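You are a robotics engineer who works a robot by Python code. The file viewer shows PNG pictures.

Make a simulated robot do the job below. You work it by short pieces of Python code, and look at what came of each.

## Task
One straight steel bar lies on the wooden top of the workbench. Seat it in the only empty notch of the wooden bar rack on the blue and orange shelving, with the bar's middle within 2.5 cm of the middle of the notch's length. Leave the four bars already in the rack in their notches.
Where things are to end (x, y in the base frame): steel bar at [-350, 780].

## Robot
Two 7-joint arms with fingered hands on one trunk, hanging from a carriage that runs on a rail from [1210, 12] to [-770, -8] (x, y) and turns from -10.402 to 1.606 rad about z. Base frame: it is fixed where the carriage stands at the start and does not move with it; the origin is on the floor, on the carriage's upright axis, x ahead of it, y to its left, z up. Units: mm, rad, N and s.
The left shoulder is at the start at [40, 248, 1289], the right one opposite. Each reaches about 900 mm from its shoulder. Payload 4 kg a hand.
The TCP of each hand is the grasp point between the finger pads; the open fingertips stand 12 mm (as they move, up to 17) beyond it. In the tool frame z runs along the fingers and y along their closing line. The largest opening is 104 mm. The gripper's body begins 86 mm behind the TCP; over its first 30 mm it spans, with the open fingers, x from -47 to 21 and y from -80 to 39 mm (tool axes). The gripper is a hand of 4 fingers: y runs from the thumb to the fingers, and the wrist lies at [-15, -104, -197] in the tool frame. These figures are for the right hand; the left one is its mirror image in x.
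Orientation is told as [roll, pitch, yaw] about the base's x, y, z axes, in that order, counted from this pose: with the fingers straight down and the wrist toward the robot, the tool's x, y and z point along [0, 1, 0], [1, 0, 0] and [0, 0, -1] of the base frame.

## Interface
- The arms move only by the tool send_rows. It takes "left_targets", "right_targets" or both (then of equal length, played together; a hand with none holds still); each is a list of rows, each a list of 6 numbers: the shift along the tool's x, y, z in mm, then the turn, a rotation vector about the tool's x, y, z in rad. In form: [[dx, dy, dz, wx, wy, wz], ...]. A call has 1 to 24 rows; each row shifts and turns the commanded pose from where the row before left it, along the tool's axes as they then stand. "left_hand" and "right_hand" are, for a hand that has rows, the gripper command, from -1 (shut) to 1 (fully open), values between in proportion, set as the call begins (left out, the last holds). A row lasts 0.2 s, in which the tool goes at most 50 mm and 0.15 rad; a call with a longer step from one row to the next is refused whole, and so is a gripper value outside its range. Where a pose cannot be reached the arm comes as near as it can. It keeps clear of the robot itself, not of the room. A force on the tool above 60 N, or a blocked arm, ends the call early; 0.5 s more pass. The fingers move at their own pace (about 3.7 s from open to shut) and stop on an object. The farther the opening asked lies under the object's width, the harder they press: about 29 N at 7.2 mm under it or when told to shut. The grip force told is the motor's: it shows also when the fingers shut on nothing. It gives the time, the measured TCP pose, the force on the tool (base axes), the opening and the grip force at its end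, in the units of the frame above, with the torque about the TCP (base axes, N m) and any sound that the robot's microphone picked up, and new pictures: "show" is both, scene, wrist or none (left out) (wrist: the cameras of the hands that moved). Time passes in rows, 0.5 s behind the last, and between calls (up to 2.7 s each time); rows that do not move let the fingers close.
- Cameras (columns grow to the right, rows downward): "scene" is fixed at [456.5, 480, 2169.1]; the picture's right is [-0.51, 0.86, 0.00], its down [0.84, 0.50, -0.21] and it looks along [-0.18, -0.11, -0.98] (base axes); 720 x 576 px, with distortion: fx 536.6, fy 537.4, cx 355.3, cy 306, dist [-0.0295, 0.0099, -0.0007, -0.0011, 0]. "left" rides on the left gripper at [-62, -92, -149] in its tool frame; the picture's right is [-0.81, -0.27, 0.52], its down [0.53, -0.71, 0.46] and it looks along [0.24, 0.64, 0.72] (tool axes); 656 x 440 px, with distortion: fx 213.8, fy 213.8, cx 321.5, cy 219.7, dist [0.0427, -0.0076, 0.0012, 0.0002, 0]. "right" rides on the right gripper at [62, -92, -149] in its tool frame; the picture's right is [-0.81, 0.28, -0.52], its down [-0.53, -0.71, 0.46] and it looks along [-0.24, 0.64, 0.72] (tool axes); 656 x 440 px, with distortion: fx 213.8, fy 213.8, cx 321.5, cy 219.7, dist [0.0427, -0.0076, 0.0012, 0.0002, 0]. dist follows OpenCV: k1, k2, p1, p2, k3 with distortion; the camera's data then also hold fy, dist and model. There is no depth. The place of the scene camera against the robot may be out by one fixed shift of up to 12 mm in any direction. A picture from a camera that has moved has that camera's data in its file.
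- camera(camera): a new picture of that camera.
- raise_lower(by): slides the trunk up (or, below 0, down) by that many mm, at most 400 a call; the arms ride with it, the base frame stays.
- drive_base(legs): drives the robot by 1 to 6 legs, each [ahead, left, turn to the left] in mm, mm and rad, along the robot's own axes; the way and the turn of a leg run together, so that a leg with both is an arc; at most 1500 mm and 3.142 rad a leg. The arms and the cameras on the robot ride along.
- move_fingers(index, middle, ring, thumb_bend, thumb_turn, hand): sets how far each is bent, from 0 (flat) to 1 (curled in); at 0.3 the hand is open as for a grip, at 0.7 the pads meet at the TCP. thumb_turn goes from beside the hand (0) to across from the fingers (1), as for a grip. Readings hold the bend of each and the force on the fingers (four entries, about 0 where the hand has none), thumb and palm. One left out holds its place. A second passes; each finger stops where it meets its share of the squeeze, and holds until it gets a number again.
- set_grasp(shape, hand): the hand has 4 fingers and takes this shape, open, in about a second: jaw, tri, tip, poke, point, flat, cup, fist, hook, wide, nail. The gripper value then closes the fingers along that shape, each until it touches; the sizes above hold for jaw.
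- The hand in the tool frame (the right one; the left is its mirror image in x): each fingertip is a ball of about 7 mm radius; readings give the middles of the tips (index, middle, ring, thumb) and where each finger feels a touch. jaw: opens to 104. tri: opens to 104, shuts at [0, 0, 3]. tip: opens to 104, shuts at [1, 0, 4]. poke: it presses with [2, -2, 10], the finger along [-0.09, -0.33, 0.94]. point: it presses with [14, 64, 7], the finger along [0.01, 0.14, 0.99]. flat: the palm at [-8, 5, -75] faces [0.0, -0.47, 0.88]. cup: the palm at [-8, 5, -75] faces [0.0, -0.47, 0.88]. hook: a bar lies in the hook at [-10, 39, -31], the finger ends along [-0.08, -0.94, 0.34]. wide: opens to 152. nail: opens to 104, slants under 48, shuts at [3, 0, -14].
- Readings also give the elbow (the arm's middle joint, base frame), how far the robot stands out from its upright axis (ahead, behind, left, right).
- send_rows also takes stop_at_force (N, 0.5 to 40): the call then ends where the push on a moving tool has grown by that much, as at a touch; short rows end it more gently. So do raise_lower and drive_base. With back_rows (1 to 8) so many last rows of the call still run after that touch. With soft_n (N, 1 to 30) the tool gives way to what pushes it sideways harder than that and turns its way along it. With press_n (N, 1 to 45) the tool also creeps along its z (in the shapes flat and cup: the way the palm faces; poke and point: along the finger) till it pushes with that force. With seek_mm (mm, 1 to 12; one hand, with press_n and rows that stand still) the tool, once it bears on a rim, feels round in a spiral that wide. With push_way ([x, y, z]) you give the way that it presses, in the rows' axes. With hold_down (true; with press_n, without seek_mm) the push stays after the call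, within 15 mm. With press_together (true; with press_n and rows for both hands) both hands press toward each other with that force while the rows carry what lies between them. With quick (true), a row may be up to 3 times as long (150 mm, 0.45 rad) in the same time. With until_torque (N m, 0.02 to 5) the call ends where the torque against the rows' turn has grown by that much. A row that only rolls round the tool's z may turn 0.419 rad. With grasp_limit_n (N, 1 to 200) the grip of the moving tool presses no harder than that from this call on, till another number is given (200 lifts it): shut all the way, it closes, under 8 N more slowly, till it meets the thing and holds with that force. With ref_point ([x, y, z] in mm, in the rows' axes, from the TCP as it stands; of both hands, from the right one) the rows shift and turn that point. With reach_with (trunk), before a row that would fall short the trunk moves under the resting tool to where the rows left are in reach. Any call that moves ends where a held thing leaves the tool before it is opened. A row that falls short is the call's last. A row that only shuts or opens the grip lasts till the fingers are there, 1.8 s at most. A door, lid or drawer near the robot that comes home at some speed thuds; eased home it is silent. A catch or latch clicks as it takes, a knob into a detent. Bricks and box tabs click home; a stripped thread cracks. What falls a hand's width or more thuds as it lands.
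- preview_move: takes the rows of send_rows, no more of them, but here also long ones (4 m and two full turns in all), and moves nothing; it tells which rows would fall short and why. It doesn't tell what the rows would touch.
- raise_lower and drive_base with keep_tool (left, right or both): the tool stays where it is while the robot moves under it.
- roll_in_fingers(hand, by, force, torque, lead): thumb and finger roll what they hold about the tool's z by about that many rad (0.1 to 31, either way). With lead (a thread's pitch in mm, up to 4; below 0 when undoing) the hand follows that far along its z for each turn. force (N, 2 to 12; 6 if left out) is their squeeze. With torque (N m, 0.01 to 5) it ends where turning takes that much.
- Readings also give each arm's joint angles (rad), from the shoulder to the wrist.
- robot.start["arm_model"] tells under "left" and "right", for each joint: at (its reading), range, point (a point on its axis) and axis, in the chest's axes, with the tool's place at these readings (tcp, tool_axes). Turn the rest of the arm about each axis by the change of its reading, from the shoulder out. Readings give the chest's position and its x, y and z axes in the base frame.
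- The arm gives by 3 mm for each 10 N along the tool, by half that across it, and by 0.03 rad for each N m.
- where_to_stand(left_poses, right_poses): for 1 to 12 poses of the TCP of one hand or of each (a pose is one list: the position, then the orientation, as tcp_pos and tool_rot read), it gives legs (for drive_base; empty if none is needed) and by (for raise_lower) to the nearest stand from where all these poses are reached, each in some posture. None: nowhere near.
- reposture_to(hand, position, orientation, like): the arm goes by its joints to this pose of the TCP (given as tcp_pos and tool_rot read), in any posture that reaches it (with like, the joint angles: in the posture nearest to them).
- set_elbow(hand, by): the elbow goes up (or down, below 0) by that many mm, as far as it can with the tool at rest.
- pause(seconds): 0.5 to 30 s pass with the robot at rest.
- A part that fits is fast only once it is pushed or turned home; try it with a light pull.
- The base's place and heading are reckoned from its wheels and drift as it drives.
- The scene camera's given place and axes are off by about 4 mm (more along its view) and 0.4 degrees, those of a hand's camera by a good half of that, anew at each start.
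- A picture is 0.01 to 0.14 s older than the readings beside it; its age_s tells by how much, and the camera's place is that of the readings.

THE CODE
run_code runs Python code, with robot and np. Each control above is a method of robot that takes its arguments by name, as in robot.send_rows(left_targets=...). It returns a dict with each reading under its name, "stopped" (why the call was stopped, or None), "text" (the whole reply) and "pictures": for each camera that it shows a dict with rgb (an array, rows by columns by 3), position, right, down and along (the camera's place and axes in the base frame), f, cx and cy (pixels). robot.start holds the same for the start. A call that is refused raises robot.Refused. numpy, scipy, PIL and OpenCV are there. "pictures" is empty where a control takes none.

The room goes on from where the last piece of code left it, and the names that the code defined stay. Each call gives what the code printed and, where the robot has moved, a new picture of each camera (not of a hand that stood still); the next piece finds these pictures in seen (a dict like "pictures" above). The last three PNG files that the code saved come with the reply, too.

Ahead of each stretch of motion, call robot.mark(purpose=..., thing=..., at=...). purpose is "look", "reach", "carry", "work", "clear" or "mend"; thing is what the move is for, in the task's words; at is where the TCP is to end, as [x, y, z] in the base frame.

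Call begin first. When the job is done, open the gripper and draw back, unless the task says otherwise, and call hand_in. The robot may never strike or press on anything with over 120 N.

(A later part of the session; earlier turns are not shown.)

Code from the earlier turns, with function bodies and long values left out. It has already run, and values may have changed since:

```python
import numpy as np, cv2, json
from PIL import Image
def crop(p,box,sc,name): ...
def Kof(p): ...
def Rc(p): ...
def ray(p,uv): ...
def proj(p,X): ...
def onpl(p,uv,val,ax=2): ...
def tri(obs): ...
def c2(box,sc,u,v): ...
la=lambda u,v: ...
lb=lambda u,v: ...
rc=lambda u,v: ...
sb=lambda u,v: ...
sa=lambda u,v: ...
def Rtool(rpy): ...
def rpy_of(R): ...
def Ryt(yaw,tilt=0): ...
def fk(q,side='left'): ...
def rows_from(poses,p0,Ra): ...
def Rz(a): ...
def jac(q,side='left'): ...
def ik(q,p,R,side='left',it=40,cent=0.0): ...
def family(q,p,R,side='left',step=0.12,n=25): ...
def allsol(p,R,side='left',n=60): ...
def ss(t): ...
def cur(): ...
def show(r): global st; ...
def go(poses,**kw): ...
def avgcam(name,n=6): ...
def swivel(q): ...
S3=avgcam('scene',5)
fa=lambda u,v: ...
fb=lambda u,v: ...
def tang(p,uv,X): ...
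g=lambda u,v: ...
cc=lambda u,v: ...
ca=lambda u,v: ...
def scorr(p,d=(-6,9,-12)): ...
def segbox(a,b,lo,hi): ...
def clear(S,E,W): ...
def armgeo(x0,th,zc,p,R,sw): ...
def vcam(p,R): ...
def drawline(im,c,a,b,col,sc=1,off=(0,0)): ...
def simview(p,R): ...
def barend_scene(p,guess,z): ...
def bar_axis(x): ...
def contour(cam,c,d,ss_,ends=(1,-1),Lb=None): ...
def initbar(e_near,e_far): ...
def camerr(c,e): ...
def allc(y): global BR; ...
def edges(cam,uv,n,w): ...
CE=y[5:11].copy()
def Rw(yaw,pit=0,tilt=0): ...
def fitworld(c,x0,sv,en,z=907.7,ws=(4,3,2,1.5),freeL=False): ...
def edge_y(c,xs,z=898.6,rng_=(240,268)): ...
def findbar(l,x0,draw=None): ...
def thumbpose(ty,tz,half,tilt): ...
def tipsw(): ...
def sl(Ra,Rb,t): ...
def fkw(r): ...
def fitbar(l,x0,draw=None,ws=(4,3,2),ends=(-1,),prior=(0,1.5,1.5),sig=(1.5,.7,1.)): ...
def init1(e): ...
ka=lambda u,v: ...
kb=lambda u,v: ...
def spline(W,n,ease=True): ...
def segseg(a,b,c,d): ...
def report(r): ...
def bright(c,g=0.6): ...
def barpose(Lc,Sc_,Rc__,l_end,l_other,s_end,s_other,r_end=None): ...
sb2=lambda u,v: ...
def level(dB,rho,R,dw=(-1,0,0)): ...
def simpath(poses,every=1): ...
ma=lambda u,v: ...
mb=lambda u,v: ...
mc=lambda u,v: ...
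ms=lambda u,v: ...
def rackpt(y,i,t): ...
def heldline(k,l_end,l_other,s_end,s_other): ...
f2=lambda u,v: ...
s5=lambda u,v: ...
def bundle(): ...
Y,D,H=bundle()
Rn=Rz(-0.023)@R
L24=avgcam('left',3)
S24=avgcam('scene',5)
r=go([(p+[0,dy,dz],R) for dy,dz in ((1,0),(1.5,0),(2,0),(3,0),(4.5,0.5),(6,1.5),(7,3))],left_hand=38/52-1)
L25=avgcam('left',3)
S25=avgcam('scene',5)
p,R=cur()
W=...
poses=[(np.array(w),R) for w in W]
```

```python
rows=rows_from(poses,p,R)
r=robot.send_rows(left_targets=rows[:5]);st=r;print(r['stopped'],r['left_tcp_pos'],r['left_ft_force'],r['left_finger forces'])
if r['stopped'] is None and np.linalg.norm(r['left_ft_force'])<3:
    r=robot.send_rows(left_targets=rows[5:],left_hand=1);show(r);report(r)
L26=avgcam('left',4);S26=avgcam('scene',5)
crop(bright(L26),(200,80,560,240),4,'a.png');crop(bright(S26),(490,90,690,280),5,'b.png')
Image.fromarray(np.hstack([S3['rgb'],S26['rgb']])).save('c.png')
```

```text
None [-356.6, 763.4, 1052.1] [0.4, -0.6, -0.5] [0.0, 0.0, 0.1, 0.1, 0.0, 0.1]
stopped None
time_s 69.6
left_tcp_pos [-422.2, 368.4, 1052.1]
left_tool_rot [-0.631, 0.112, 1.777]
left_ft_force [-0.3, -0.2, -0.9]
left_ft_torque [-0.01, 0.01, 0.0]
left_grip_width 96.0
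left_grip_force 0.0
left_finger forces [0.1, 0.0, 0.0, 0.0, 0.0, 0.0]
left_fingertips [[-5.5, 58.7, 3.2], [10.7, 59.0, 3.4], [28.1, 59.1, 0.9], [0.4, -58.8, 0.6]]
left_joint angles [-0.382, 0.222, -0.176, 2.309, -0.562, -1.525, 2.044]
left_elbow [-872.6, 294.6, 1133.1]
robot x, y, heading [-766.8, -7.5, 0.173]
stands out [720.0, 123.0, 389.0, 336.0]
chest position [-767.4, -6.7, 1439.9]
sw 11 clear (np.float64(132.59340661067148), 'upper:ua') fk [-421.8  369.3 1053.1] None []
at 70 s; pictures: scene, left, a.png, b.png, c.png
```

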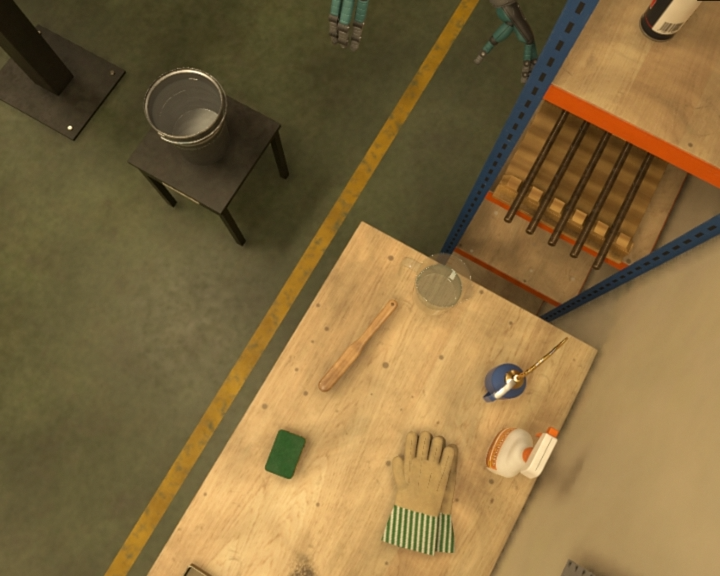

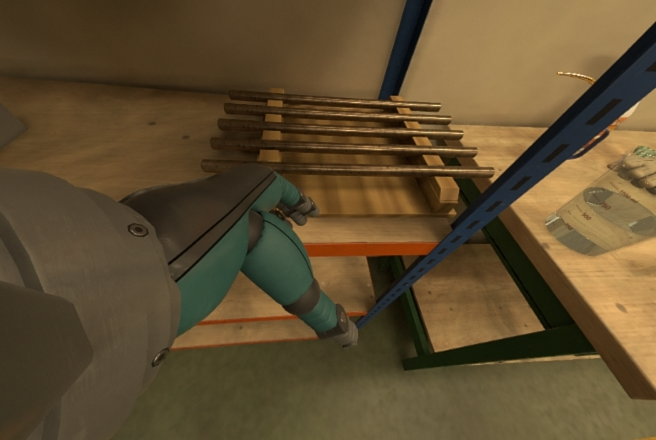

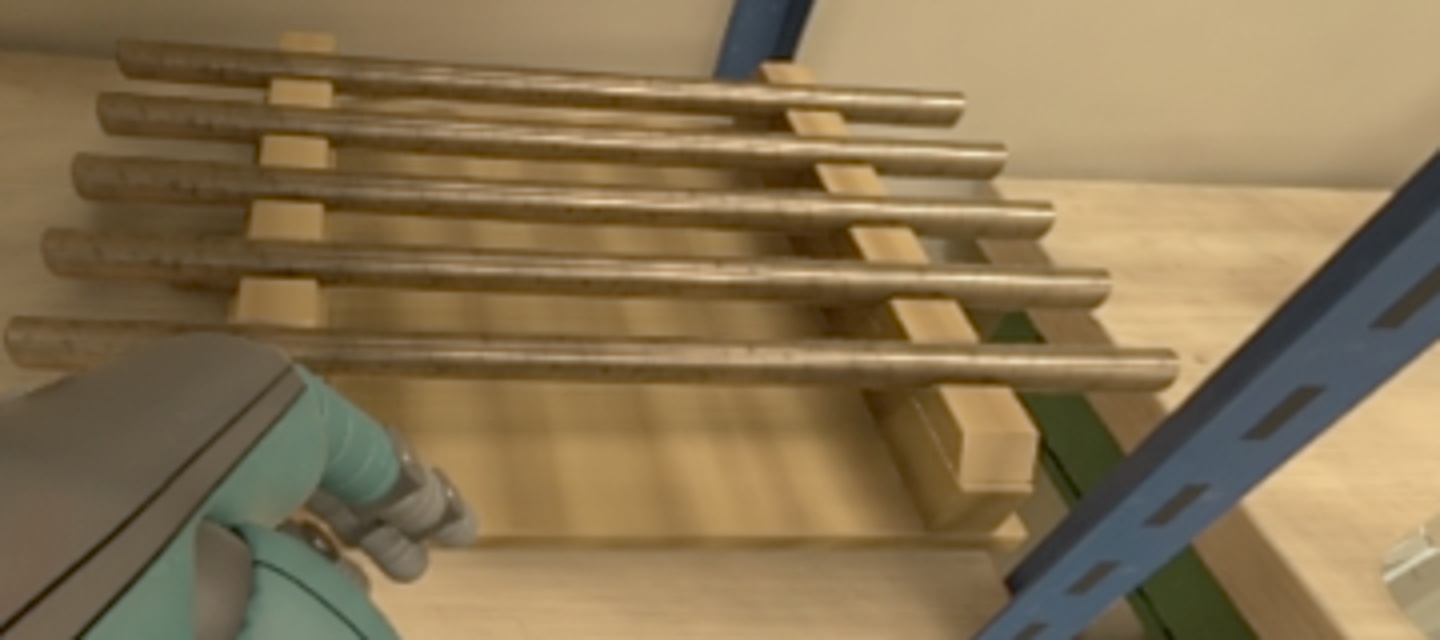

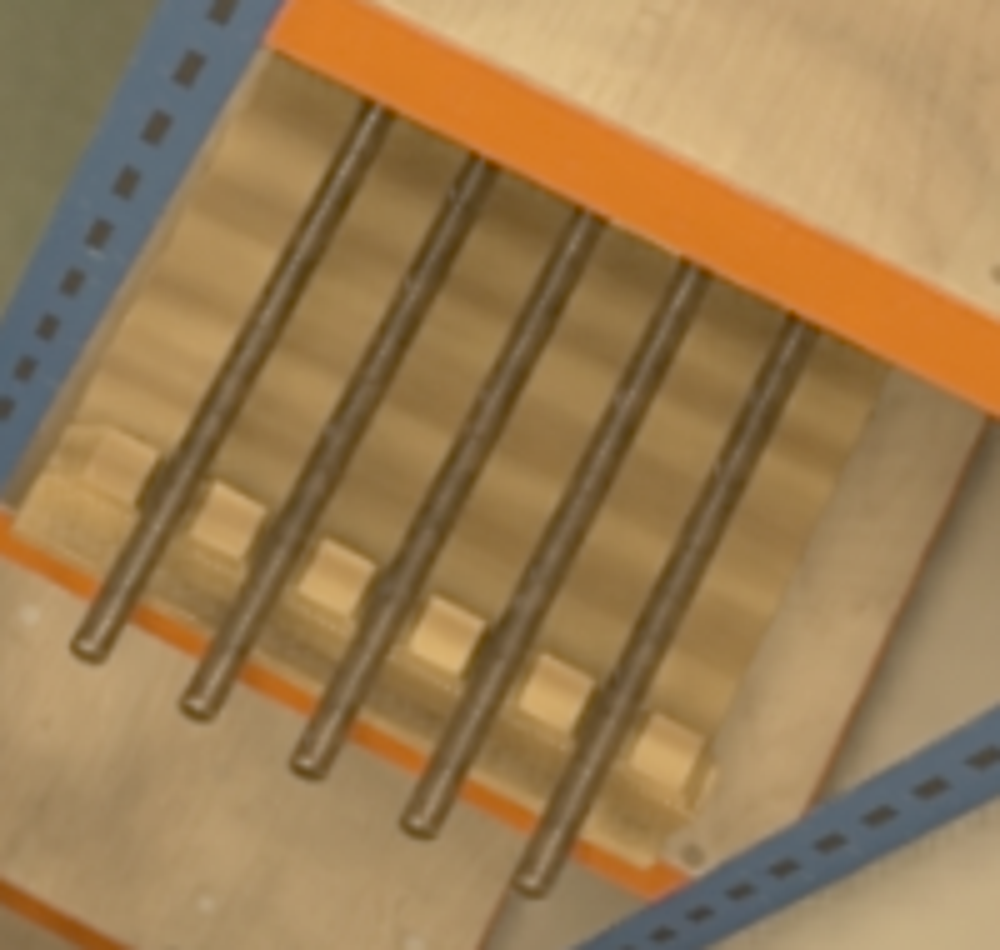

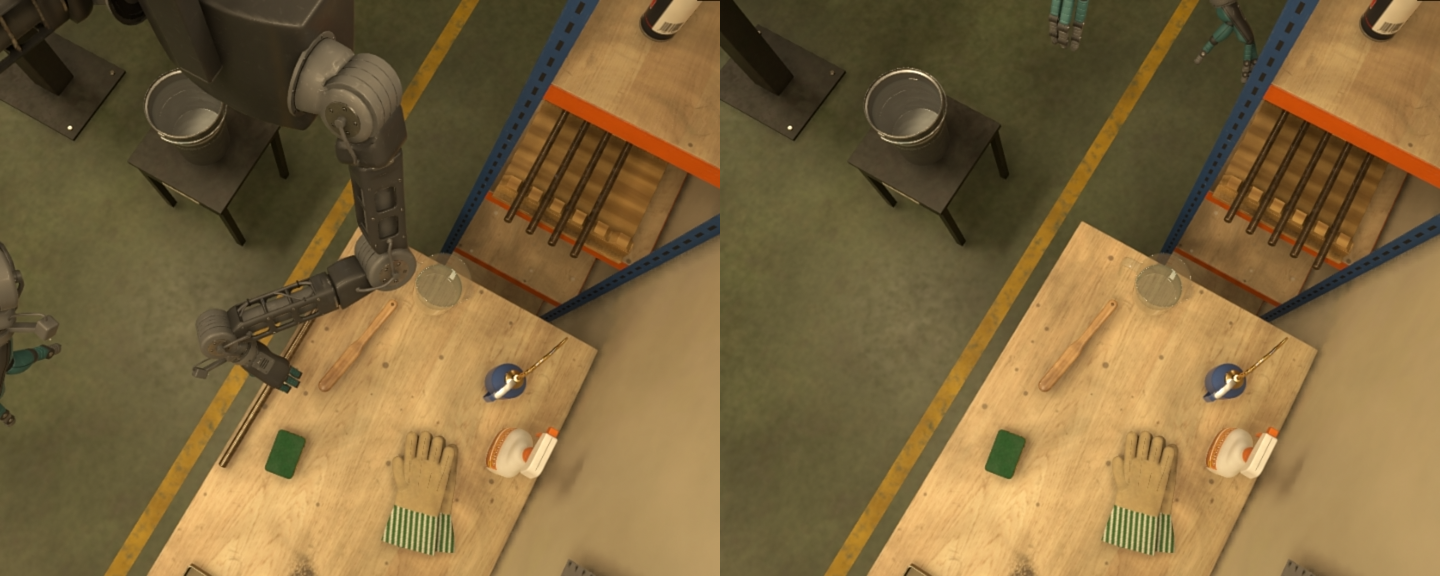

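```python
C=camerr(L26,CE+Y[18:24]);z=lambda u,v:c2((200,80),4,u,v)
e=[onpl(C,z(*uv),998.9) for uv in ((124,58),(953,109))];k=[onpl(C,z(*uv),1005) for uv in ((302,82),(812,112))]
print('ends',e,'middle',(e[0]+e[1])/2,'rack middle x',(k[0][0]+k[1][0])/2)
```

```text
ends [array([-579.676,  769.746,  998.9  ]), array([-121.196,  777.484,  998.9  ])] middle [-350.436  773.615  998.9  ] rack middle x -352.64728513632133
at 70 s; pictures: none, as the robot has not moved
```

Request:
hand_in()

```text
Handed in.
```

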